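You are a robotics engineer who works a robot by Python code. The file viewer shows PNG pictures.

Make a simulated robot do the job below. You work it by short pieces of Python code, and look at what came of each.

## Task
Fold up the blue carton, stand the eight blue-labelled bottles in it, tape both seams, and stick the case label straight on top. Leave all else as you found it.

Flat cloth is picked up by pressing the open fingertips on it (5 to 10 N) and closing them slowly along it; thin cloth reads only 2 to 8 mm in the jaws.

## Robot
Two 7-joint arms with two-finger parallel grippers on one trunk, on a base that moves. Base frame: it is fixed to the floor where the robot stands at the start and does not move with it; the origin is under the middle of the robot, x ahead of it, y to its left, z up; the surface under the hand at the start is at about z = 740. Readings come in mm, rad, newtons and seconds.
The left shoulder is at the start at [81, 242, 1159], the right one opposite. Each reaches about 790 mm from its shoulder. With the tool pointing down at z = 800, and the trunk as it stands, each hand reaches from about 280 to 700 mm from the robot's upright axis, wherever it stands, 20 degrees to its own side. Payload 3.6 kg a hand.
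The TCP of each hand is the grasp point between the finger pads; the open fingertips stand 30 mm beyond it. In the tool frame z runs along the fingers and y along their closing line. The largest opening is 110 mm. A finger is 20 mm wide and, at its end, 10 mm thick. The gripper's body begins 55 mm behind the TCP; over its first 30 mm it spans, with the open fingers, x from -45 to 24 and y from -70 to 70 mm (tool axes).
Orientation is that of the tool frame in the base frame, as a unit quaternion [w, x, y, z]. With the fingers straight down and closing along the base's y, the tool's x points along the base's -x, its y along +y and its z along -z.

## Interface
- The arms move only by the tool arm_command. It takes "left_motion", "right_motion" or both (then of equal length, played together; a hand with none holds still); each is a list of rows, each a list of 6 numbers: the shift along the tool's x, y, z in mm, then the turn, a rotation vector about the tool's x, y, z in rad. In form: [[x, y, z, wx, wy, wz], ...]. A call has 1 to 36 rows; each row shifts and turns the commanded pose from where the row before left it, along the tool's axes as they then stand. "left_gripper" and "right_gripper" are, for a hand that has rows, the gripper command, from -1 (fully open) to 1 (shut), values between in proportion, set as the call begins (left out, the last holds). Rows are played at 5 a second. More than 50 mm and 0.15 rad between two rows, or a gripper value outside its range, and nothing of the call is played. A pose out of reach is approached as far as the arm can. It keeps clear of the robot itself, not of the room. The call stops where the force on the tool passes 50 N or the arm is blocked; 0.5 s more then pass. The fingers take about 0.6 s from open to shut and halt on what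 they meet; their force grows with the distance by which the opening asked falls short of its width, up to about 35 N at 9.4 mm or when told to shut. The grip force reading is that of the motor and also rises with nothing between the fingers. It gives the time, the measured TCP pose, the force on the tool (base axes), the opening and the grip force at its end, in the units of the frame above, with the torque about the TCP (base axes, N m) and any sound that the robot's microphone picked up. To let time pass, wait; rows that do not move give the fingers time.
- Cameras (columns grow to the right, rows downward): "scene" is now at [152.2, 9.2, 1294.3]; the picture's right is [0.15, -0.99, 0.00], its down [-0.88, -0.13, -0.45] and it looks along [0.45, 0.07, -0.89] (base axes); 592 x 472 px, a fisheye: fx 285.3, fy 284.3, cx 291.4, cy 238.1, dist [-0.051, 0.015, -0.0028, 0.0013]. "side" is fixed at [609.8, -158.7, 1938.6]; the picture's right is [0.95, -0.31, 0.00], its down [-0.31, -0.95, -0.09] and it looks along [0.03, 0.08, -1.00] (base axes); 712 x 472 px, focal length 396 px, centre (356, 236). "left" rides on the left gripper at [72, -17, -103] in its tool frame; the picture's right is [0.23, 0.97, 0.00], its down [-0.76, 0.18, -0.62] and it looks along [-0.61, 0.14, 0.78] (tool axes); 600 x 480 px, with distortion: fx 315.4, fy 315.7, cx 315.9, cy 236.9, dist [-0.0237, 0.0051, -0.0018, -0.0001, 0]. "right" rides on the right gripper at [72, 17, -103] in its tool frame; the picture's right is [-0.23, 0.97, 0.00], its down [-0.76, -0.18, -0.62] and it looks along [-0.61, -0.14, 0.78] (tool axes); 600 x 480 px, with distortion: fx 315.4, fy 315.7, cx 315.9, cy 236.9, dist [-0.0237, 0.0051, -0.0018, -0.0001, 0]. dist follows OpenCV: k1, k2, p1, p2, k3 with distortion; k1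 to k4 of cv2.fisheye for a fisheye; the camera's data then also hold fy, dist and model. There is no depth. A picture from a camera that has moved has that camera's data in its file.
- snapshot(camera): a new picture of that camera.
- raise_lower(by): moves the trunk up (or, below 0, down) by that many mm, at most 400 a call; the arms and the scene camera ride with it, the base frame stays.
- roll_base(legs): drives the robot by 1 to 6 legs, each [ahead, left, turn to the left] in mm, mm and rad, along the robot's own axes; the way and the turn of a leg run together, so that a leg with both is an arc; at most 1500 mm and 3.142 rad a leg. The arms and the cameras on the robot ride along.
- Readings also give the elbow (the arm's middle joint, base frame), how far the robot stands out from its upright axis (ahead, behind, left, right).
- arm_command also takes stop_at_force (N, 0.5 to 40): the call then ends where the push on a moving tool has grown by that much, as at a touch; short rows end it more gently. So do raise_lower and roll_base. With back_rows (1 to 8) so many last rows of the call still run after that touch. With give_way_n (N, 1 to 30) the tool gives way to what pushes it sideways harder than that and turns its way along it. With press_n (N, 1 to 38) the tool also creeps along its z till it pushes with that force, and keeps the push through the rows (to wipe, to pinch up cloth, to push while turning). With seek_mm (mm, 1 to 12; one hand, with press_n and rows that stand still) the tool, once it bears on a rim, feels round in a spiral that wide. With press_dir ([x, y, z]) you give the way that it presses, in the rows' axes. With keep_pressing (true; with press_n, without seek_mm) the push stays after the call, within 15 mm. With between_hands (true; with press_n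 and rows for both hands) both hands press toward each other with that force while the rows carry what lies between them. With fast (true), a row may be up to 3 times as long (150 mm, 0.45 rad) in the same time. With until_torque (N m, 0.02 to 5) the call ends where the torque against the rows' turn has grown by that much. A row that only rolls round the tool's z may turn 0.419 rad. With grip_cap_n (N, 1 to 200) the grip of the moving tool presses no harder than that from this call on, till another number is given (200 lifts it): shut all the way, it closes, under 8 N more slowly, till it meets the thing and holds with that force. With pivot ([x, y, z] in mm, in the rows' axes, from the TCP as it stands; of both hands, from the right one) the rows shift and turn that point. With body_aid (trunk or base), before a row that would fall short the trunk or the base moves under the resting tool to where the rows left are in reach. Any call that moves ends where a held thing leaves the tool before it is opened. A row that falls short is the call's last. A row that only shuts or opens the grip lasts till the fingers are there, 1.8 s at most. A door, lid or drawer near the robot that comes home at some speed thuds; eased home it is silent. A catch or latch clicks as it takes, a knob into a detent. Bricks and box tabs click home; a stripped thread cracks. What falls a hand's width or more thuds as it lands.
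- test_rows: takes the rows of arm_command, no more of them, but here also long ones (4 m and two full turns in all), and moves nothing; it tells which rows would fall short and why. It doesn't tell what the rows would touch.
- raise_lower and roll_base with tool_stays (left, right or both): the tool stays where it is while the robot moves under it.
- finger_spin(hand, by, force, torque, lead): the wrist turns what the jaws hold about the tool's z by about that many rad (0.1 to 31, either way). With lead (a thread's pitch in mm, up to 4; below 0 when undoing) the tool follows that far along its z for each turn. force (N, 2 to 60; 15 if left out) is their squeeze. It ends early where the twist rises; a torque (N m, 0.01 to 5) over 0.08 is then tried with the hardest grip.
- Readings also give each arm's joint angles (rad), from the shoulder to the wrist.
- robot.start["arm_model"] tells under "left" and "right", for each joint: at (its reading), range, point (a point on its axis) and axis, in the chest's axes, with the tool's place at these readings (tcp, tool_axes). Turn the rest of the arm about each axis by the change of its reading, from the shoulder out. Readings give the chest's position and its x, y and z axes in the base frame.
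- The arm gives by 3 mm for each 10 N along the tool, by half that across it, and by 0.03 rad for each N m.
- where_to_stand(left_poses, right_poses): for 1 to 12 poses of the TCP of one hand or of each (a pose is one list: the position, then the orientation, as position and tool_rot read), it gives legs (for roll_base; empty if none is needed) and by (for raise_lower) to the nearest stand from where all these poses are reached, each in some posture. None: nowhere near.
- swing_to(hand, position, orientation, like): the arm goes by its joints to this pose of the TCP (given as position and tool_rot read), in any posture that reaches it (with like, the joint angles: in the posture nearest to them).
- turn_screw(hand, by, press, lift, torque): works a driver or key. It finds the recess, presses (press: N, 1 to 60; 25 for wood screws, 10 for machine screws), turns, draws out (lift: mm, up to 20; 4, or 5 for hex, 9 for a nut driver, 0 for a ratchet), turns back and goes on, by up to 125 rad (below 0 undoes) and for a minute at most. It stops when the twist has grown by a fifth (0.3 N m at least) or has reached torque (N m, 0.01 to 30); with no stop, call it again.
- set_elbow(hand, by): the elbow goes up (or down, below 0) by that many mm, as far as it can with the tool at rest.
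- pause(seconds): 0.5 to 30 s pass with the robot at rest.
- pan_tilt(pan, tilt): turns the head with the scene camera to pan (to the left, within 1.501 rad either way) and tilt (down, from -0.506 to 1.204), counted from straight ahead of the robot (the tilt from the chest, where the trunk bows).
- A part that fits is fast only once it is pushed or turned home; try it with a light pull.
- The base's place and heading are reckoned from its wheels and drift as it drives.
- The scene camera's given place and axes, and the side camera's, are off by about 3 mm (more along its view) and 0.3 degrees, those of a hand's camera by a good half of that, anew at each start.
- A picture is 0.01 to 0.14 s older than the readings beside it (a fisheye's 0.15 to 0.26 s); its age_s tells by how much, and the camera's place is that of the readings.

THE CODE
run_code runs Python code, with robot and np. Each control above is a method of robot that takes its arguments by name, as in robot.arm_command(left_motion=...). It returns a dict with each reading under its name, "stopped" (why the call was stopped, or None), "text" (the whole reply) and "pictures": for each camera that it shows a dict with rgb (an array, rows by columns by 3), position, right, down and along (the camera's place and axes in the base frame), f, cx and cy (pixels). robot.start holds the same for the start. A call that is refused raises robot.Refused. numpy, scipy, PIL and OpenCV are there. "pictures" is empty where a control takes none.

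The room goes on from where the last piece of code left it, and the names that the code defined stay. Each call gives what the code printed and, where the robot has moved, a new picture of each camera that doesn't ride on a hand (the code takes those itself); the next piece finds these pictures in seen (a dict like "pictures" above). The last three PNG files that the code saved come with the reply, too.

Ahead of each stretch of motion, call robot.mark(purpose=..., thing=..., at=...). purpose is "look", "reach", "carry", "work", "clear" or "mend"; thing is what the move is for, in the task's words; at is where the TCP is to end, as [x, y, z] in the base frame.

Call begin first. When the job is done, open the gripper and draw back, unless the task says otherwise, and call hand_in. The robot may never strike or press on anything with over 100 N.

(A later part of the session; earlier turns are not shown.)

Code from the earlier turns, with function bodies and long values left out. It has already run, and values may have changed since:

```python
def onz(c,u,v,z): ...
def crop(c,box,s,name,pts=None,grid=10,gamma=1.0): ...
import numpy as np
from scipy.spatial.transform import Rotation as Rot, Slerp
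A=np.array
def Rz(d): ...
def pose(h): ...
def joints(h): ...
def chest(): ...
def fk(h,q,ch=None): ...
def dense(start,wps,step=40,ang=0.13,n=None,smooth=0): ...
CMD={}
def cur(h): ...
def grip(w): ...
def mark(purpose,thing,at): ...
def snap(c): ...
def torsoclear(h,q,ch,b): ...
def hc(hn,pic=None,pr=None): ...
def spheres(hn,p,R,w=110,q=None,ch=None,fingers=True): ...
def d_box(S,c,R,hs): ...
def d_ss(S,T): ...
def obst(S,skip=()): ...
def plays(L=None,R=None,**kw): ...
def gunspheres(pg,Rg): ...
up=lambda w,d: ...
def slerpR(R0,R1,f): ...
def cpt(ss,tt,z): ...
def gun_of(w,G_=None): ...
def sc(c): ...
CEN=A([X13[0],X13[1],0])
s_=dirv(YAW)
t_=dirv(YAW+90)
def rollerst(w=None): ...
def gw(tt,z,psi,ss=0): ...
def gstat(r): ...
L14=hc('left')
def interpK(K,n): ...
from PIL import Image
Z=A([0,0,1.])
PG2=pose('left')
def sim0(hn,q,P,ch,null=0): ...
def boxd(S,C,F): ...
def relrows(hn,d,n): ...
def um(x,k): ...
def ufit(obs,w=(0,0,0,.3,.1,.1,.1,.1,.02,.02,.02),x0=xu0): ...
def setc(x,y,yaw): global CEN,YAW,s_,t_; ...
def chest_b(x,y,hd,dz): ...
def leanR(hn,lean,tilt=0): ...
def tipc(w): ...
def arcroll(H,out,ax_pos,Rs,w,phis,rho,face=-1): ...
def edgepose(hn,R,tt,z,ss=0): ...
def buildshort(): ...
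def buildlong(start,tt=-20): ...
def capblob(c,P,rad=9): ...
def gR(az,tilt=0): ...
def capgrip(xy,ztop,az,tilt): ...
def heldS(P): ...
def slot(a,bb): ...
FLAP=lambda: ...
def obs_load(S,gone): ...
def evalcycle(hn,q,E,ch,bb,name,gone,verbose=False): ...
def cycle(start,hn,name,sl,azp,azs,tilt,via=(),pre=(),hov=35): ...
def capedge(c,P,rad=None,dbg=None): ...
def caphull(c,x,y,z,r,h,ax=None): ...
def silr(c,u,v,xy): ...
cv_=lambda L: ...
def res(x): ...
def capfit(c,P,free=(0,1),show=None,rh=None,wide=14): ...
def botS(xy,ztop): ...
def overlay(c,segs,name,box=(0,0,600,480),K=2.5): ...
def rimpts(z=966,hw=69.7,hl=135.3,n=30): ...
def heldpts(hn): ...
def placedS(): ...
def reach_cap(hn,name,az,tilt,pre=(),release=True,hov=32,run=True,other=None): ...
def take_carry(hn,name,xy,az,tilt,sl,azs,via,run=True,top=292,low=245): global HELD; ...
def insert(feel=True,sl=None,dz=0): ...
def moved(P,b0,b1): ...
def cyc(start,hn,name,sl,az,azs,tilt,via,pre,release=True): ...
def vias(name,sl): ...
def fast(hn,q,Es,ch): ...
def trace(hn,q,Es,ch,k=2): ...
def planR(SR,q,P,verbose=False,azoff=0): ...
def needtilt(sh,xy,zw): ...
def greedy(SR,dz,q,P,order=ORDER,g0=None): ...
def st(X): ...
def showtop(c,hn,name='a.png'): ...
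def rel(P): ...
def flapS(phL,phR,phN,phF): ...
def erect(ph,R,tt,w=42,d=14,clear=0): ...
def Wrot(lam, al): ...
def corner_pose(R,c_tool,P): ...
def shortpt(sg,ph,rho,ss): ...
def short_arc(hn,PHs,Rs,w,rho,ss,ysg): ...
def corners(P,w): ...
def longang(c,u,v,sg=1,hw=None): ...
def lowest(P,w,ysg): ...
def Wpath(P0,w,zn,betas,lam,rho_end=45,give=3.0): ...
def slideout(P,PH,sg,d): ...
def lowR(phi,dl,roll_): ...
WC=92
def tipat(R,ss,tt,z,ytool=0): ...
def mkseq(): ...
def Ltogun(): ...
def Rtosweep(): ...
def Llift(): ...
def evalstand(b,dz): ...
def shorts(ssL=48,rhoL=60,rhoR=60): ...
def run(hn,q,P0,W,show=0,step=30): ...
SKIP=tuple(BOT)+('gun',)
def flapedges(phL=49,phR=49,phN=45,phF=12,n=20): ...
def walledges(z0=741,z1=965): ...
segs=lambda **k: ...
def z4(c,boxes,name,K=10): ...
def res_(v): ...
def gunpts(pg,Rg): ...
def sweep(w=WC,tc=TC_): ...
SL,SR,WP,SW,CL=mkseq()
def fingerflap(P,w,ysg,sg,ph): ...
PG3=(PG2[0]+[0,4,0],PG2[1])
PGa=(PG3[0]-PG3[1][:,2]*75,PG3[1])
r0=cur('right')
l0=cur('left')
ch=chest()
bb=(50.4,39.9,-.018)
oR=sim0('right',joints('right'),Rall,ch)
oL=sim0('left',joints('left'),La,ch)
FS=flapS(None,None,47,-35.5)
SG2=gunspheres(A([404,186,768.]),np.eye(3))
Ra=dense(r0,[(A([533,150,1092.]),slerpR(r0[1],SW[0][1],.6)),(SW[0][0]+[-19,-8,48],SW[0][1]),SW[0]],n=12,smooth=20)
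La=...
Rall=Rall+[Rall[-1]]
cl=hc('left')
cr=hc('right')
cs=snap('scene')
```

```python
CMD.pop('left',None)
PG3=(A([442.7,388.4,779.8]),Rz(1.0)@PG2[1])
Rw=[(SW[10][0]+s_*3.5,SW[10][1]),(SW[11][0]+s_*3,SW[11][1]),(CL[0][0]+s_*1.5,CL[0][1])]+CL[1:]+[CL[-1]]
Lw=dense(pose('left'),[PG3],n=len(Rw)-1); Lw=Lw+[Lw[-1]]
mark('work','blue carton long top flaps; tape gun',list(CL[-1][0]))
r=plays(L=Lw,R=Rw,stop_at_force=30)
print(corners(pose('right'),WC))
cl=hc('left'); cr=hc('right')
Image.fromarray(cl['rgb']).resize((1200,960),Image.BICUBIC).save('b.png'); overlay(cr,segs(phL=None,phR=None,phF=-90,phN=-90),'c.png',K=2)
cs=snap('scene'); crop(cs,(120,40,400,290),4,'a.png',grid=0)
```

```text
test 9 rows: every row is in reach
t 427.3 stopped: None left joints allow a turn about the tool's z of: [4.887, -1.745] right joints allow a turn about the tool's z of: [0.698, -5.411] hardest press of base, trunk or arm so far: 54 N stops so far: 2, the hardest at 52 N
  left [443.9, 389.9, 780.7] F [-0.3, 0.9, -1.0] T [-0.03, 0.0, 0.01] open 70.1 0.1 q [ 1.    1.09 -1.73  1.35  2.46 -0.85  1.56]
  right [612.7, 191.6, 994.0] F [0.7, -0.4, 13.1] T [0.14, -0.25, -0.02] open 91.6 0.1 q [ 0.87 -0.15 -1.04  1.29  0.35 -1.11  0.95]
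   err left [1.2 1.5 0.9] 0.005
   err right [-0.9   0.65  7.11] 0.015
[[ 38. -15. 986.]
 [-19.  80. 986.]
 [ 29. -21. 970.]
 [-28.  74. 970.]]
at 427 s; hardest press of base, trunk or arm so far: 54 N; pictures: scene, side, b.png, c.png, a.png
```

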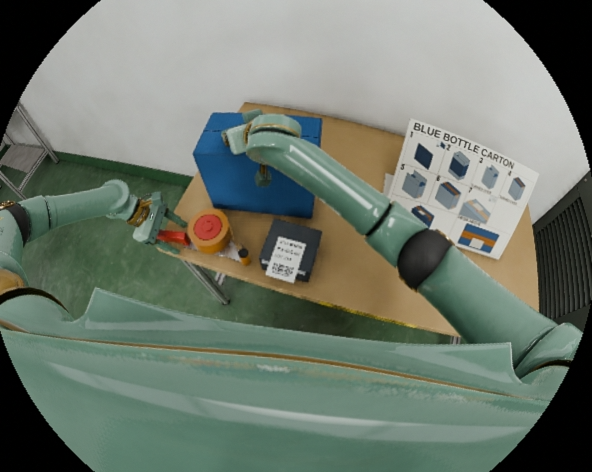

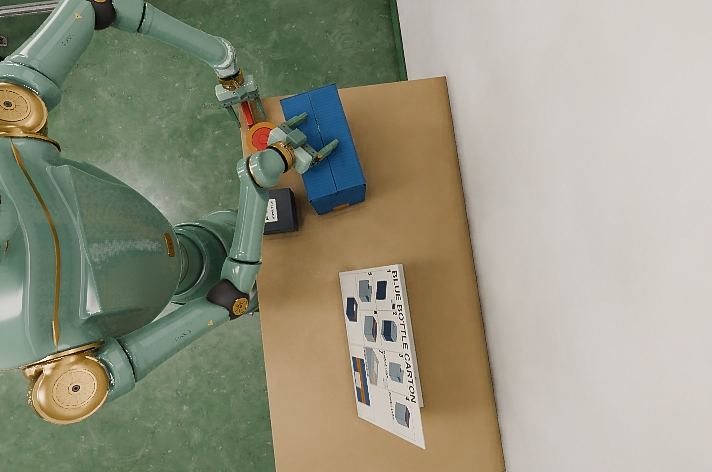

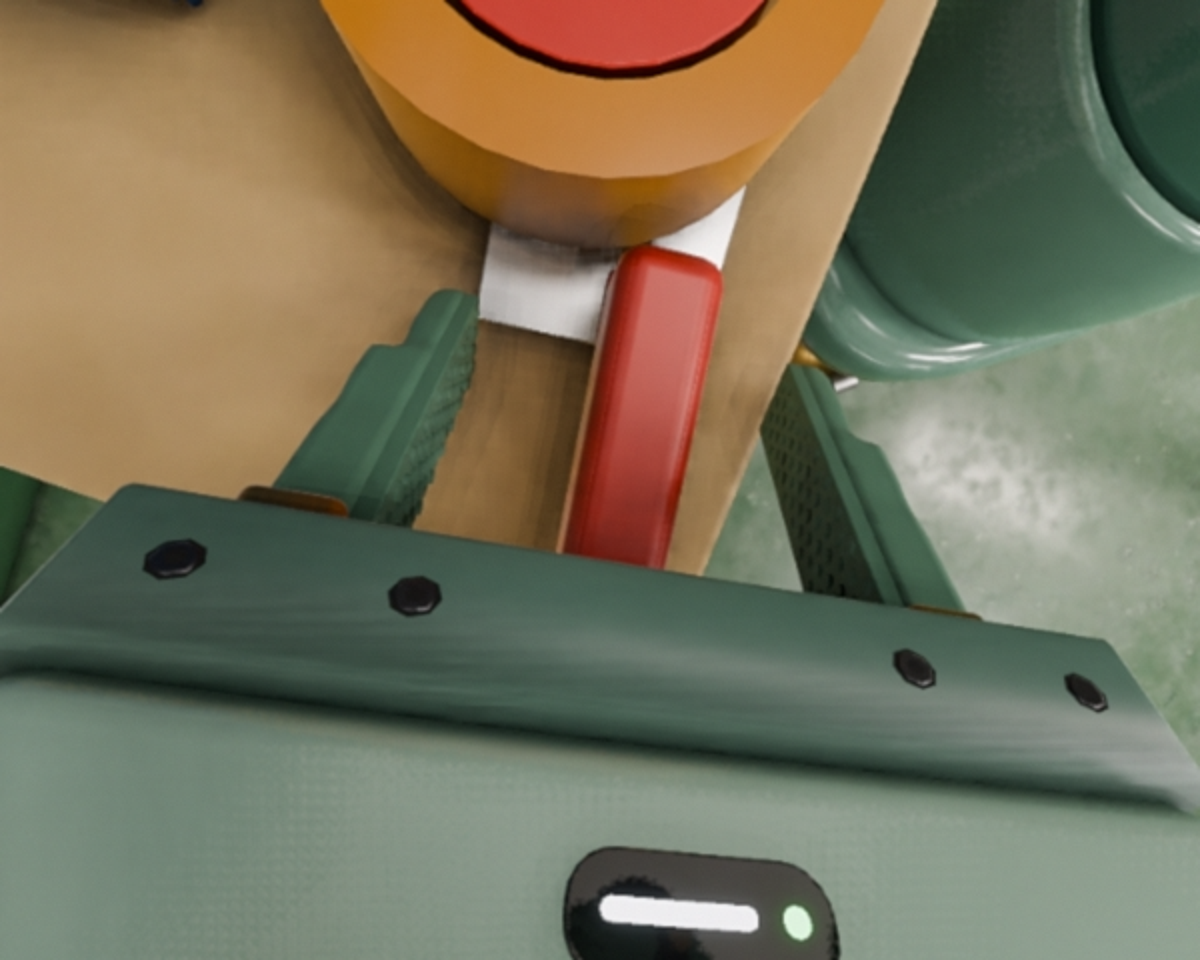

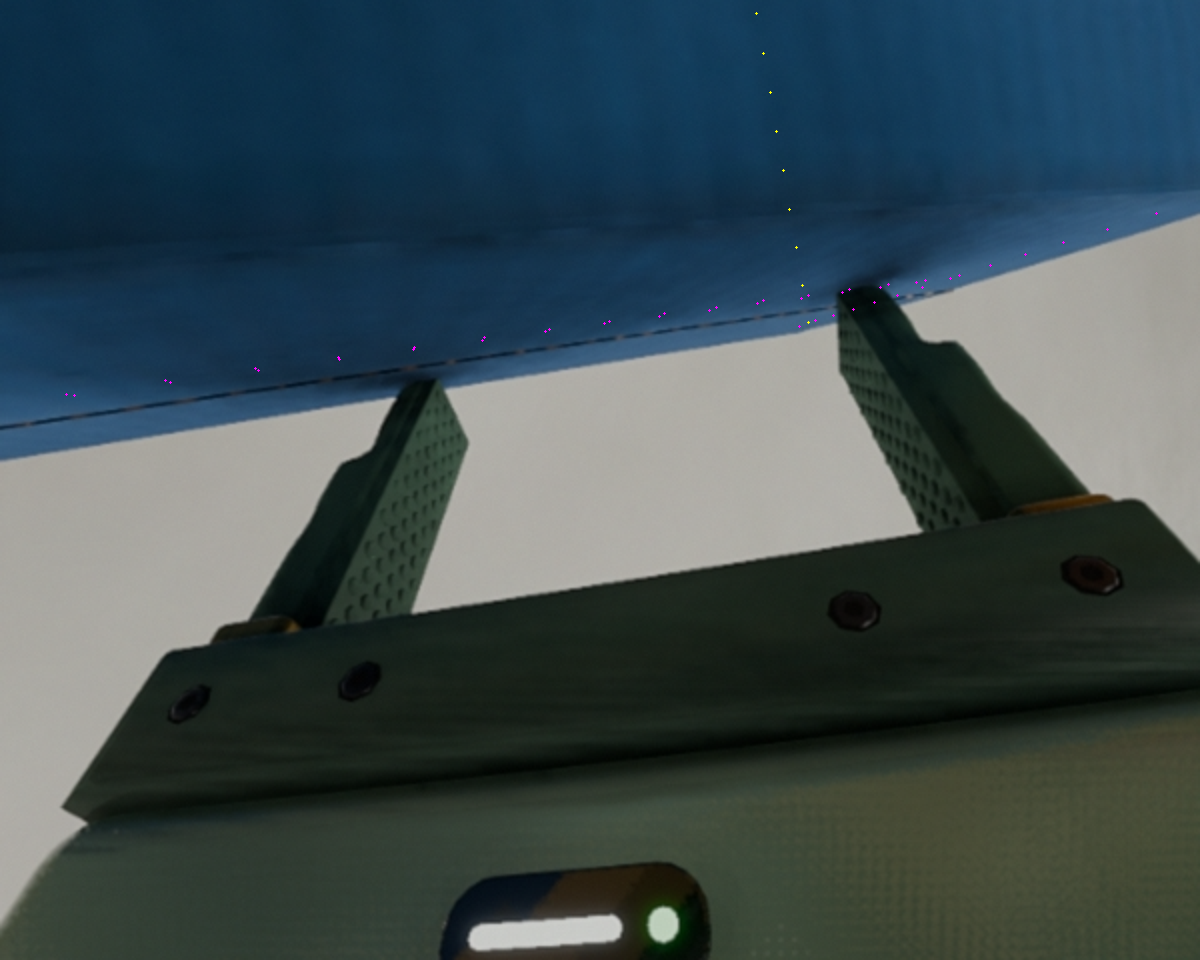

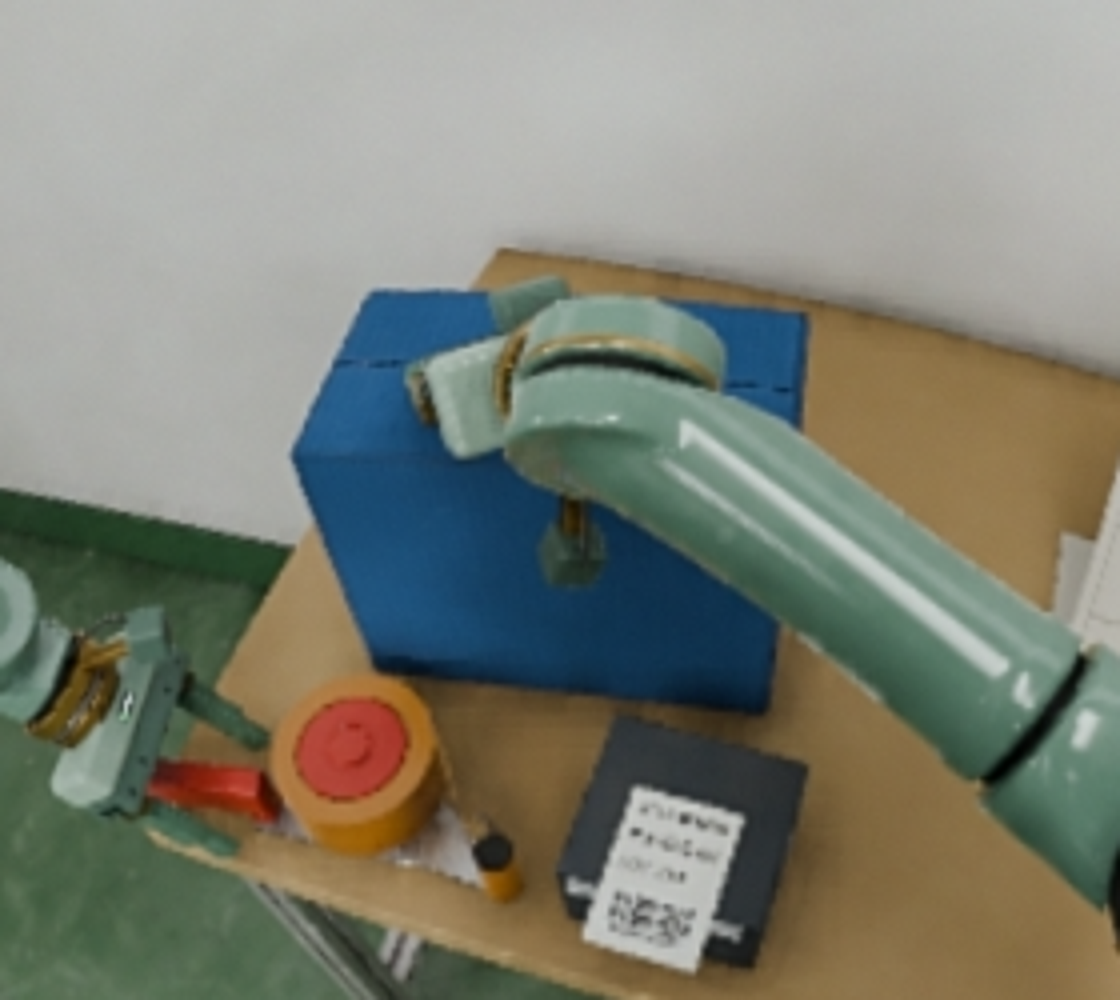

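```python
CMD.pop('left',None); r0=cur('right')
mark('reach','tape gun',list(PG3[0]))
Lw=[PG3]*5; Rw=[up(r0,-d) for d in(1.5,3,4,4,4)]
r=plays(L=Lw,R=Rw,lg=1,grip_cap_n=200)
print(corners(pose('right'),WC))
cl=hc('left'); cr=hc('right')
Image.fromarray(np.hstack([cl['rgb'],L14['rgb']])).resize((1800,720),Image.BICUBIC).save('b.png'); overlay(cr,segs(phL=None,phR=None,phF=-90,phN=-90),'c.png',K=2)
```

```text
test 5 rows: every row is in reach
t 428.4 stopped: None left_mean force: [-0.51, 0.5, 0.09] right_mean force: [-0.52, 0.11, 19.19] left joints allow a turn about the tool's z of: [4.887, -1.745] right joints allow a turn about the tool's z of: [0.698, -5.411] hardest press of base, trunk or arm so far: 54 N stops so far: 2, the hardest at 52 N
  left [441.9, 386.5, 779.2] F [-1.0, -0.1, 0.0] T [0.0, -0.02, -0.09] open 21.9 35.2 q [ 1.    1.08 -1.73  1.35  2.46 -0.85  1.56]
  right [612.1, 191.7, 992.2] F [-0.9, -0.6, 18.3] T [0.16, -0.35, 0.02] open 91.6 0.0 q [ 0.87 -0.15 -1.04  1.29  0.34 -1.1   0.95]
   err left [-0.8 -1.9 -0.6] 0.007
   err right [-1.5   0.75  9.31] 0.021
[[ 37. -16. 984.]
 [-20.  80. 984.]
 [ 29. -21. 968.]
 [-28.  75. 968.]]
at 428 s; hardest press of base, trunk or arm so far: 54 N; pictures: scene, side, b.png, c.png
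```

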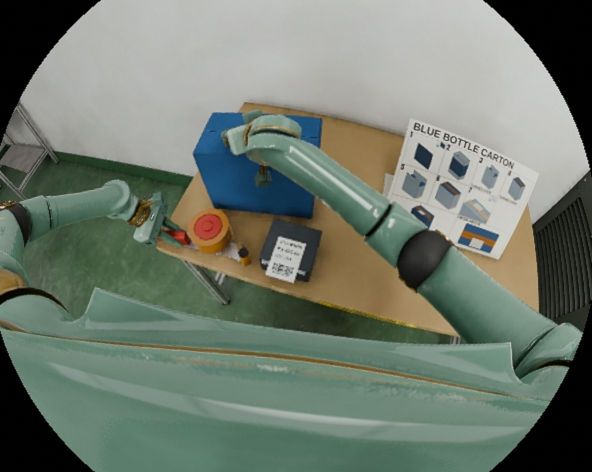

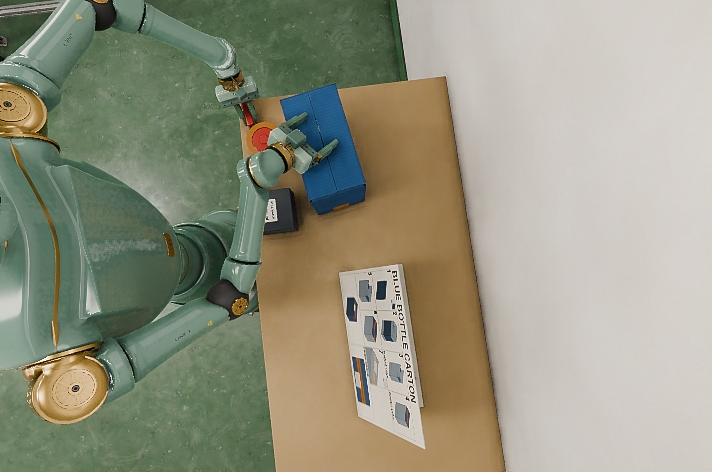

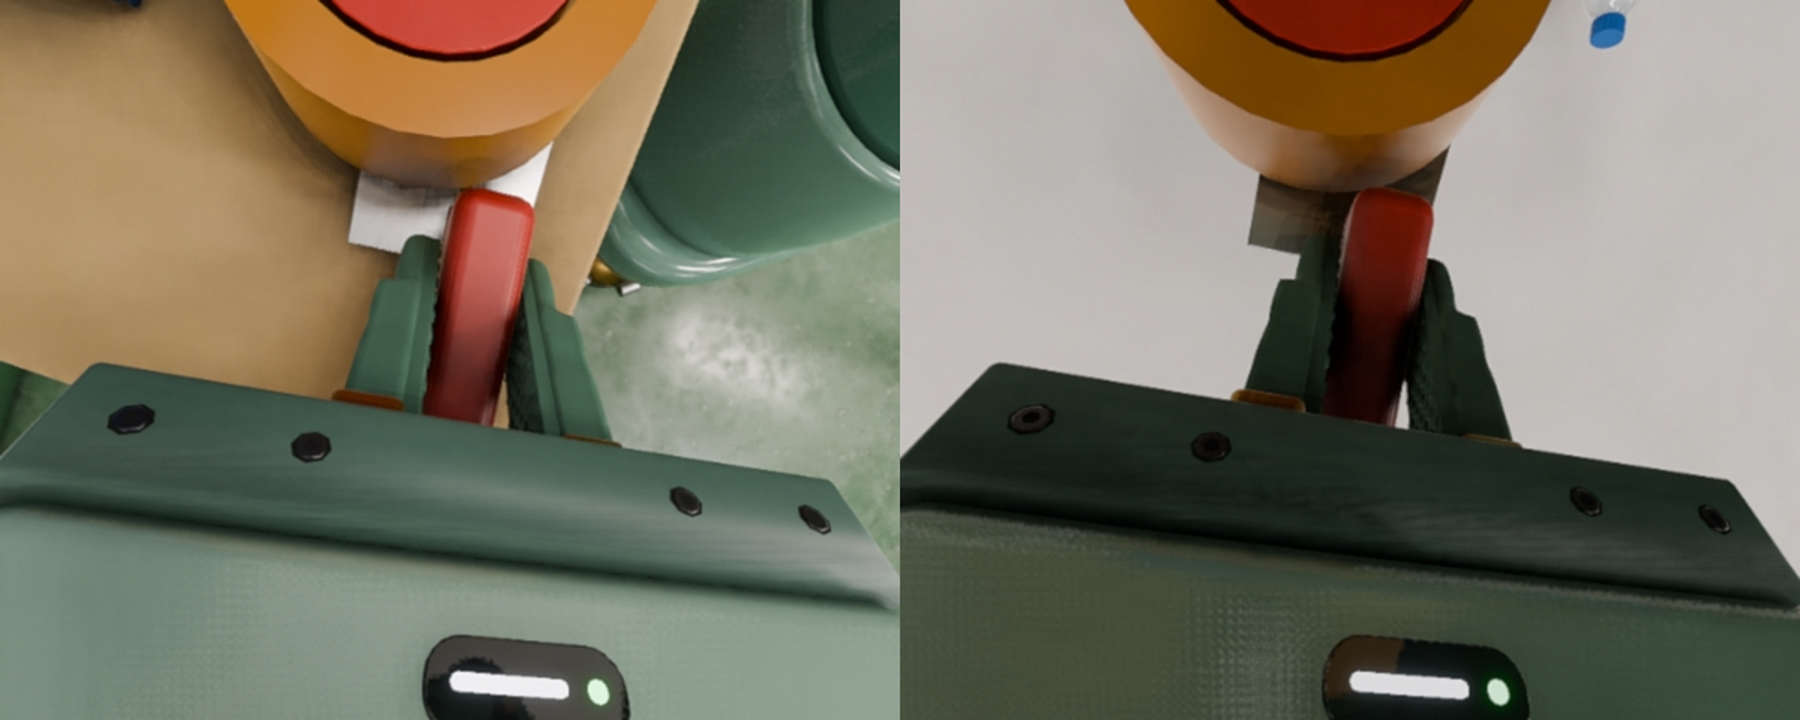

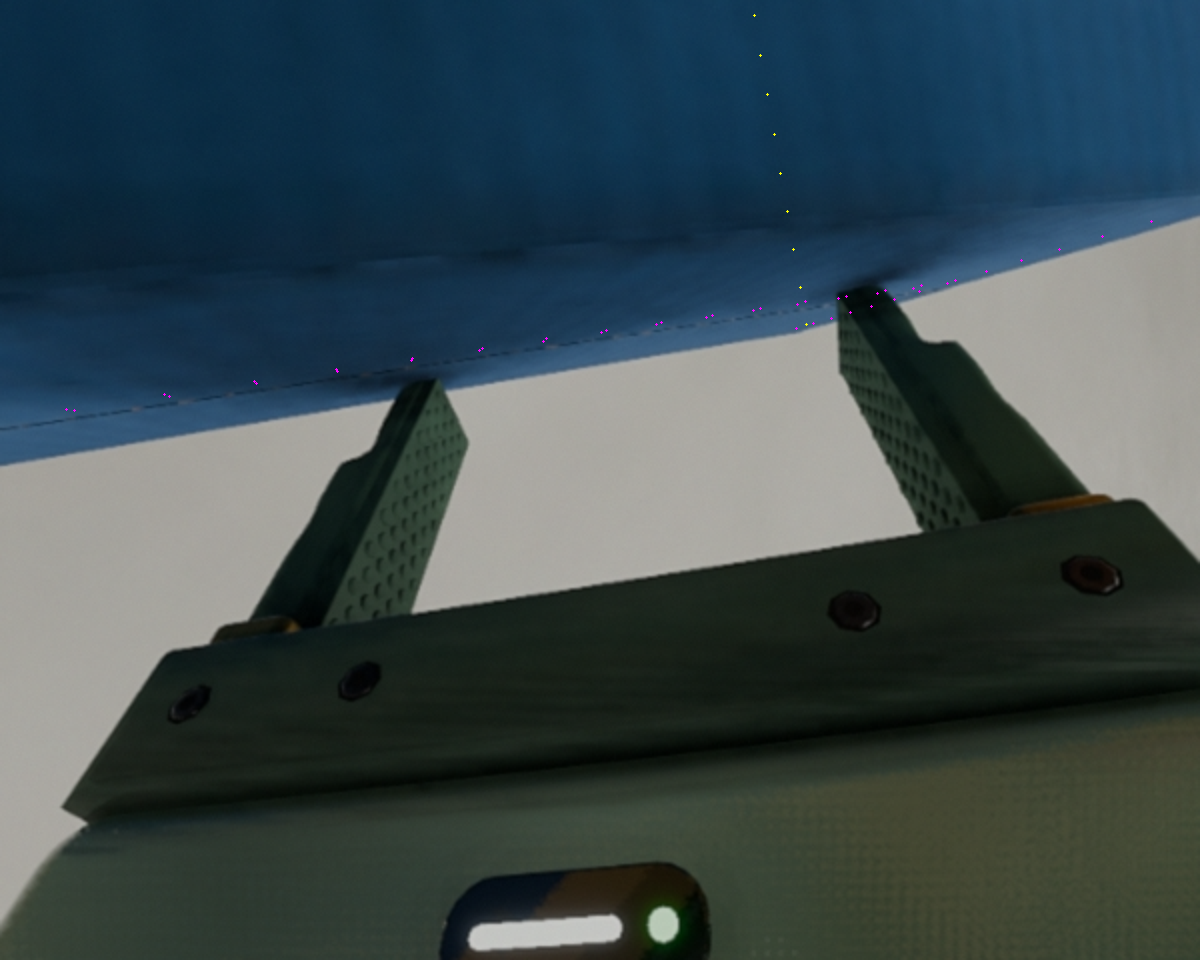

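```python
ch=chest(); qR=joints('right'); SRh=spheres('right',*pose('right'),w=WC,q=qR,ch=ch)
ZT=968.
def cartond(S): return d_box(S,CEN+Z*(740+ZT)/2,np.stack([s_,t_,Z],1),A([73,138.5,(ZT-740)/2]))
l0=pose('left')
def carryW():
    Rg=gw(0,1000,100)[1]
    return [up(l0,60),(A([445,400,960.]),slerpR(l0[1],Rg,.15)),(A([490,400,1130.]),slerpR(l0[1],Rg,.6)),gw(150,1040,92,10),gw(0,1040,95,40),gw(-130,1030,100,35),gw(-185,990,100,10),gw(-170,930,100,0)]
def chk(D,q,k=1,right=True):
    o=sim0('left',q,D,ch); qp=q
    for i,(P,x) in enumerate(zip(D,o)):
        SLl=spheres('left',*P,w=22,q=x[0],ch=ch); Sg=gunspheres(*gun_of(P)); Ob=obst(np.r_[SLl,Sg],SKIP); kk=min(Ob,key=Ob.get)
        if i%k==0 or i==len(D)-1: print(i,rollerst(P),x[0].round(2),'e%.1f'%x[1],'dq%.2f'%np.abs(x[0]-qp).max(),'elb',fk('left',x[0],ch)[2][3].round(),'arm-R',round(d_ss(SLl,SRh)) if right else '','gun-R',round(d_ss(Sg,SRh)) if right else '','cart',round(cartond(Sg)),round(cartond(SLl)),kk,round(Ob[kk]))
        qp=x[0]
    return o[-1][0]
D=dense(l0,carryW(),45,.13,smooth=40); print(len(D)); q1=chk(D,joints('left'))
TK=[(-150,925,100),(-150,960,100),(-150,982,97),(-128,980,92),(-70,980,90),(122,980,76),(150,978,50),(150,960,38),(150,938,38),(156,913,52),(151.5,889,47.5)]
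D2=[gw(*k) for k in interpK([(-170,930,100)]+TK,(25,7))]; q2=chk(D2,q1)
```

```text
36  1.35 -1.78  1.78  2.16 -1.04  1.94] e0.1 dq0.14 elb [ 203.  577. 1221.] arm-R 152 gun-R 106 cart 37 105 disp 58
3 (array([-251. ,   36.9,  896.7]), 11.7) [ 1.45  1.4  -1.76  1.88  2.09 -1.16  2.02] e0.1 dq0.12 elb [ 189.  582. 1234.] arm-R 156 gun-R 89 cart 41 111 disp 84
4 (array([-256.2,   48.9,  905.2]), 17.2) [ 1.52  1.43 -1.73  1.95  2.03 -1.25  2.07] e0.0 dq0.09 elb [ 184.  584. 1241.] arm-R 158 gun-R 80 cart 43 108 disp 99
5 (array([-258.1,   62. ,  908.6]), 23.0) [ 1.56  1.43 -1.7   2.01  1.97 -1.32  2.09] e0.0 dq0.08 elb [ 183.  584. 1245.] arm-R 159 gun-R 74 cart 43 105 disp 112
6 (array([-257.7,   77. ,  912.7]), 29.2) [ 1.61  1.43 -1.67  2.06  1.93 -1.4   2.11] e0.0 dq0.07 elb [ 184.  584. 1249.] arm-R 163 gun-R 69 cart 44 106 disp 127
7 (array([-254.8,   93.7,  917.7]), 35.7) [ 1.65  1.43 -1.65  2.1   1.89 -1.47  2.1 ] e0.0 dq0.07 elb [ 185.  584. 1253.] arm-R 163 gun-R 67 cart 48 112 disp 144
8 (array([-249.6,  111.9,  924. ]), 42.3) [ 1.69  1.43 -1.62  2.14  1.86 -1.53  2.09] e0.0 dq0.07 elb [ 186.  584. 1257.] arm-R 164 gun-R 67 cart 54 121 table 161
9 (array([-241.9,  131.2,  931.9]), 49.2) [ 1.73  1.42 -1.6   2.17  1.84 -1.59  2.06] e0.0 dq0.06 elb [ 188.  583. 1260.] arm-R 168 gun-R 68 cart 61 133 table 170
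10 (array([-231.7,  151.3,  941.4]), 56.0) [ 1.76  1.41 -1.57  2.2   1.81 -1.64  2.02] e0.0 dq0.05 elb [ 189.  583. 1264.] arm-R 172 gun-R 73 cart 67 148 table 181
11 (array([-213.2,  164.9,  951.5]), 62.6) [ 1.79  1.38 -1.55  2.21  1.77 -1.68  1.98] e0.0 dq0.04 elb [ 199.  580. 1268.] arm-R 171 gun-R 70 cart 69 159 table 192
12 (array([-181.9,  166.3,  961.1]), 68.4) [ 1.8   1.31 -1.53  2.2   1.71 -1.68  1.95] e0.0 dq0.07 elb [ 219.  573. 1272.] arm-R 163 gun-R 55 cart 64 167 table 203
13 (array([-146.8,  165.1,  972.3]), 73.9) [ 1.81  1.23 -1.52  2.18  1.64 -1.68  1.91] e0.0 dq0.08 elb [ 240.  563. 1277.] arm-R 154 gun-R 41 cart 45 179 table 215
14 (array([-109.9,  163.2,  985.7]), 79.0) [ 1.82  1.16 -1.51  2.15  1.56 -1.66  1.85] e0.0 dq0.08 elb [ 260.  552. 1281.] arm-R 145 gun-R 37 cart 27 194 table 230
15 (array([ -71.3,  160.2, 1001.4]), 83.7) [ 1.82  1.09 -1.49  2.11  1.48 -1.64  1.77] e0.0 dq0.08 elb [ 279.  540. 1285.] arm-R 137 gun-R 45 cart 27 211 table 247
16 (array([ -31.5,  155.9, 1019.4]), 88.0) [ 1.82  1.02 -1.48  2.06  1.39 -1.59  1.68] e0.0 dq0.09 elb [ 296.  528. 1288.] arm-R 132 gun-R 52 cart 41 230 table 266
17 (array([   6.5,  144.9, 1035.8]), 91.9) [ 1.81  0.95 -1.47  2.02  1.29 -1.55  1.6 ] e0.0 dq0.10 elb [ 313.  514. 1289.] arm-R 124 gun-R 60 cart 56 245 table 284
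18 (array([  18.1,  109.6, 1039.9]), 92.8) [ 1.82  0.82 -1.49  1.95  1.3  -1.61  1.66] e0.0 dq0.13 elb [ 340.  484. 1296.] arm-R 101 gun-R 54 cart 60 247 table 288
19 (array([  26.3,   68.5, 1039.9]), 93.6) [ 1.83  0.68 -1.51  1.88  1.3  -1.67  1.74] e0.0 dq0.14 elb [ 366.  449. 1302.] arm-R 79 gun-R 49 cart 60 245 disp 279
20 (array([  34.4,   27.4, 1039.9]), 94.5) [ 1.84  0.54 -1.52  1.79  1.31 -1.72  1.79] e0.0 dq0.14 elb [ 386.  410. 1308.] arm-R 67 gun-R 45 cart 60 242 disp 269
21 (array([  38.7,  -13.1, 1038.6]), 95.5) [ 1.85  0.4  -1.54  1.7   1.31 -1.76  1.84] e0.0 dq0.14 elb [ 401.  368. 1311.] arm-R 66 gun-R 29 cart 59 239 card 240
22 (array([  38. ,  -52.3, 1035.8]), 97.0) [ 1.85  0.26 -1.56  1.59  1.32 -1.8   1.88] e0.0 dq0.14 elb [ 410.  325. 1314.] arm-R 74 gun-R 23 cart 56 235 card 202
23 (array([  36.5,  -91.5, 1032.8]), 98.5) [ 1.85  0.11 -1.58  1.47  1.33 -1.83  1.89] e0.0 dq0.15 elb [ 413.  280. 1314.] arm-R 93 gun-R 41 cart 53 232 card 165
24 (array([  31.8, -128.4, 1025.4]), 100.0) [ 1.84 -0.03 -1.59  1.34  1.33 -1.84  1.9 ] e0.0 dq0.14 elb [ 411.  236. 1310.] arm-R 105 gun-R 66 cart 45 233 card 130
25 (array([  19.4, -163.8, 1004.4]), 100.0) [ 1.81 -0.14 -1.62  1.26  1.31 -1.85  1.94] e0.0 dq0.11 elb [ 406.  203. 1300.] arm-R 98 gun-R 93 cart 32 223 card 97
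26 (array([   7.7, -177.6,  971.4]), 100.0) [ 1.76 -0.18 -1.66  1.27  1.27 -1.85  2.01] e0.0 dq0.07 elb [ 404.  191. 1283.] arm-R 78 gun-R 110 cart 27 198 card 78
27 (array([  -0., -170.,  930.]), 100.0) [ 1.7  -0.15 -1.72  1.33  1.22 -1.84  2.09] e0.0 dq0.08 elb [ 408.  199. 1263.] arm-R 48 gun-R 121 cart 19 158 card 70
0 (array([   0. , -150. ,  928.6]), 100.0) [ 1.7  -0.09 -1.73  1.41  1.22 -1.86  2.11] e0.0 dq0.08 elb [ 412.  219. 1265.] arm-R 37 gun-R 105 cart 0 147 card 84
1 (array([   0. , -150. ,  952.9]), 100.0) [ 1.74 -0.08 -1.69  1.42  1.27 -1.88  2.09] e0.0 dq0.05 elb [ 412.  221. 1278.] arm-R 48 gun-R 92 cart 0 170 card 93
2 (array([   0. , -150. ,  977.1]), 97.7) [ 1.78 -0.04 -1.65  1.46  1.3  -1.89  2.09] e0.0 dq0.05 elb [ 413.  234. 1291.] arm-R 61 gun-R 81 cart 3 192 card 108
3 (array([   0. , -130.7,  980.2]), 92.6) [ 1.79  0.11 -1.62  1.62  1.28 -1.86  2.13] e0.0 dq0.16 elb [ 417.  280. 1293.] arm-R 54 gun-R 63 cart 0 192 card 132
4 (array([   0. , -106.5,  980. ]), 91.3) [ 1.78  0.21 -1.62  1.72  1.27 -1.84  2.14] e0.0 dq0.10 elb [ 415.  312. 1293.] arm-R 41 gun-R 45 cart 0 191 card 154
5 (array([  0. , -82.2, 980. ]), 90.4) [ 1.78  0.3  -1.62  1.79  1.25 -1.81  2.13] e0.0 dq0.09 elb [ 411.  340. 1292.] arm-R 32 gun-R 26 cart 0 191 card 176
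6 (array([  0., -58., 980.]), 89.1) [ 1.78  0.4  -1.61  1.86  1.23 -1.78  2.11] e0.0 dq0.10 elb [ 404.  370. 1289.] arm-R 16 gun-R 7 cart 0 192 disp 189
7 (array([  0. , -33.8, 980. ]), 87.4) [ 1.77  0.51 -1.59  1.93  1.2  -1.72  2.07] e0.0 dq0.11 elb [ 393.  401. 1286.] arm-R 8 gun-R -11 cart 0 192 disp 190
8 (array([  0. ,  -9.5, 980. ]), 85.6) [ 1.76  0.61 -1.58  1.99  1.17 -1.66  2.03] e0.0 dq0.11 elb [ 379.  431. 1282.] arm-R 10 gun-R -11 cart 0 192 disp 193
9 (array([  0. ,  14.7, 980. ]), 83.8) [ 1.75  0.72 -1.57  2.03  1.15 -1.58  1.97] e0.0 dq0.11 elb [ 362.  459. 1277.] arm-R 21 gun-R 2 cart 0 192 disp 199
10 (array([  0.,  39., 980.]), 82.1) [ 1.73  0.82 -1.55  2.06  1.13 -1.49  1.91] e0.0 dq0.10 elb [ 343.  485. 1273.] arm-R 39 gun-R 3 cart 0 192 disp 208
11 (array([  0. ,  63.2, 980. ]), 80.3) [ 1.72  0.92 -1.53  2.08  1.11 -1.4   1.83] e0.0 dq0.10 elb [ 321.  508. 1269.] arm-R 61 gun-R -5 cart 0 192 disp 218
12 (array([  0. ,  87.5, 980. ]), 78.5) [ 1.71  1.02 -1.52  2.08  1.11 -1.29  1.75] e0.0 dq0.10 elb [ 298.  528. 1266.] arm-R 86 gun-R 0 cart 0 192 table 228
13 (array([  0. , 111.7, 980. ]), 76.8) [ 1.69  1.11 -1.51  2.07  1.12 -1.19  1.66] e0.0 dq0.11 elb [ 275.  544. 1263.] arm-R 113 gun-R 16 cart 0 191 table 228
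14 (array([ -0. , 126.2, 979.7]), 72.1) [ 1.67  1.21 -1.5   2.04  1.14 -1.03  1.56] e0.0 dq0.16 elb [ 249.  559. 1259.] arm-R 140 gun-R 30 cart 0 190 table 228
15 (array([  0. , 133.5, 979.2]), 65.3) [ 1.64  1.3  -1.49  2.    1.18 -0.84  1.45] e0.1 dq0.19 elb [ 224.  571. 1255.] arm-R 160 gun-R 40 cart -1 190 table 227
16 (array([  0. , 140.8, 978.7]), 58.5) [ 1.6   1.37 -1.5   1.93  1.29 -0.65  1.3 ] e0.1 dq0.19 elb [ 203.  579. 1253.] arm-R 181 gun-R 50 cart -1 191 table 227
17 (array([ -0. , 148.1, 978.1]), 51.7) [ 1.57  1.42 -1.52  1.85  1.51 -0.48  1.05] e0.0 dq0.25 elb [ 187.  583. 1251.] arm-R 203 gun-R 59 cart 2 194 table 226
18 (array([ -0. , 150. , 970.4]), 44.9) [ 1.51  1.44 -1.54  1.76  1.89 -0.33  0.66] e0.0 dq0.39 elb [ 180.  585. 1246.] arm-R 215 gun-R 62 cart 0 190 table 218
19 (array([ -0. , 150. , 960.2]), 38.2) [ 1.31  1.44 -1.43  1.67  2.52 -0.29  0.06] e0.0 dq0.64 elb [ 179.  585. 1236.] arm-R 223 gun-R 64 cart -1 184 table 208
20 (array([  0. , 150.2, 937.2]), 38.5) [ 1.21  1.42 -1.38  1.65  2.65 -0.26 -0.11] e0.0 dq0.17 elb [ 182.  584. 1228.] arm-R 210 gun-R 67 cart 0 170 table 185
21 (array([ -0. , 153.1, 925. ]), 45.3) [ 1.54  1.42 -1.71  1.73  2.07 -0.19  0.37] e0.1 dq0.57 elb [ 187.  583. 1242.] arm-R 197 gun-R 67 cart 3 159 table 173
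22 (array([ -0. , 156. , 912.8]), 52.0) [ 1.76  1.39 -1.94  1.8   1.29 -0.21  1.11] e0.1 dq0.78 elb [ 195.  581. 1254.] arm-R 181 gun-R 54 cart 2 147 table 161
23 (array([ -0. , 151.5, 889. ]), 47.5) [ 2.06  1.31 -2.44  1.72  1.31  0.1   1.07] e0.1 dq0.49 elb [ 212.  575. 1274.] arm-R 174 gun-R 48 cart 0 130 table 137
at 428 s; hardest press of base, trunk or arm so far: 54 N; pictures: none, as the robot has not moved
```

```python
def carryW():
    Rg=gw(0,1000,100)[1]
    return [up(l0,60),(A([445,400,960.]),slerpR(l0[1],Rg,.15)),(A([490,405,1130.]),slerpR(l0[1],Rg,.6)),gw(150,1045,92,15),gw(0,1048,95,45),gw(-125,1036,100,40),gw(-184,990,100,10),gw(-168,930,100,0)]
CMD.pop('left',None); l0=pose('left')
D=dense(l0,carryW(),42,.125,smooth=40); o=sim0('left',joints('left'),D,ch)
print(len(D),min(d_ss(gunspheres(*gun_of(P)),SRh) for P in D),min(d_ss(spheres('left',*P,w=22,q=x[0],ch=ch),SRh) for P,x in zip(D,o)),[round(cartond(gunspheres(*gun_of(P)))) for P in D])
mark('carry','tape gun',list(D[-1][0]))
r=plays(L=D+[D[-1]]*2); gstat(r)
cl=hc('left'); cr=hc('right'); cd=snap('side'); cs=snap('scene')
Image.fromarray(np.hstack([cl['rgb'],L14['rgb']])).resize((1800,720),Image.BICUBIC).save('b.png')
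pg,Rg=gun_of(pose('left'))
def rollerpts(pg,Rg):
    a=np.linspace(0,2*np.pi,24); return A([[11.5*np.cos(x),11.5*np.sin(x),w] for x in a for w in(-25,25)]+[[65+54*np.cos(x),106+54*np.sin(x),w] for x in np.linspace(0,2*np.pi,50) for w in(-24,24)])@Rg.T+pg
seam=[cpt(0,tt,ZT) for tt in np.linspace(-138,138,30)]
overlay(cs,[(rollerpts(pg,Rg),(255,0,255)),(seam,(255,255,0))],'a.png',box=(230,20,430,220),K=6)
overlay(sc(cd),[(rollerpts(pg,Rg),(255,0,255)),(seam,(255,255,0))],'c.png',box=(260,120,420,280),K=7)
```

```text
30 31.51097183149902 47.18131717232704 [28, 31, 36, 40, 42, 43, 43, 46, 50, 56, 64, 68, 68, 63, 42, 27, 31, 45, 60, 66, 66, 67, 67, 65, 61, 57, 44, 31, 26, 17]
test 32 rows: every row is in reach
t 435.0 stopped: None left_mean force: [-0.28, -0.01, -4.59] right_mean force: [-0.11, 0.35, 18.75] left joints allow a turn about the tool's z of: [5.061, -1.222] hardest press of base, trunk or arm so far: 54 N stops so far: 2, the hardest at 52 N
  left [619.0, -63.5, 1123.5] F [-0.4, -0.1, -4.3] T [0.02, 0.04, 0.01] open 21.9 35.2 q [ 1.68 -0.14 -1.7   1.33  1.21 -1.86  2.09]
   err left [0.72 0.33 0.41] 0.008
roller [  -0.5 -167.9  930.2] 99.9 Fgun(s,t,z) [-0.3 -0.  -0.5] T [0.02, 0.04, 0.01] Fhold [-0.1  0.3 18.8] open 21.9 elbow [410.7, 201.9, 1259.0] {}
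at 435 s; hardest press of base, trunk or arm so far: 54 N; pictures: scene, side, b.png, a.png, c.png
```

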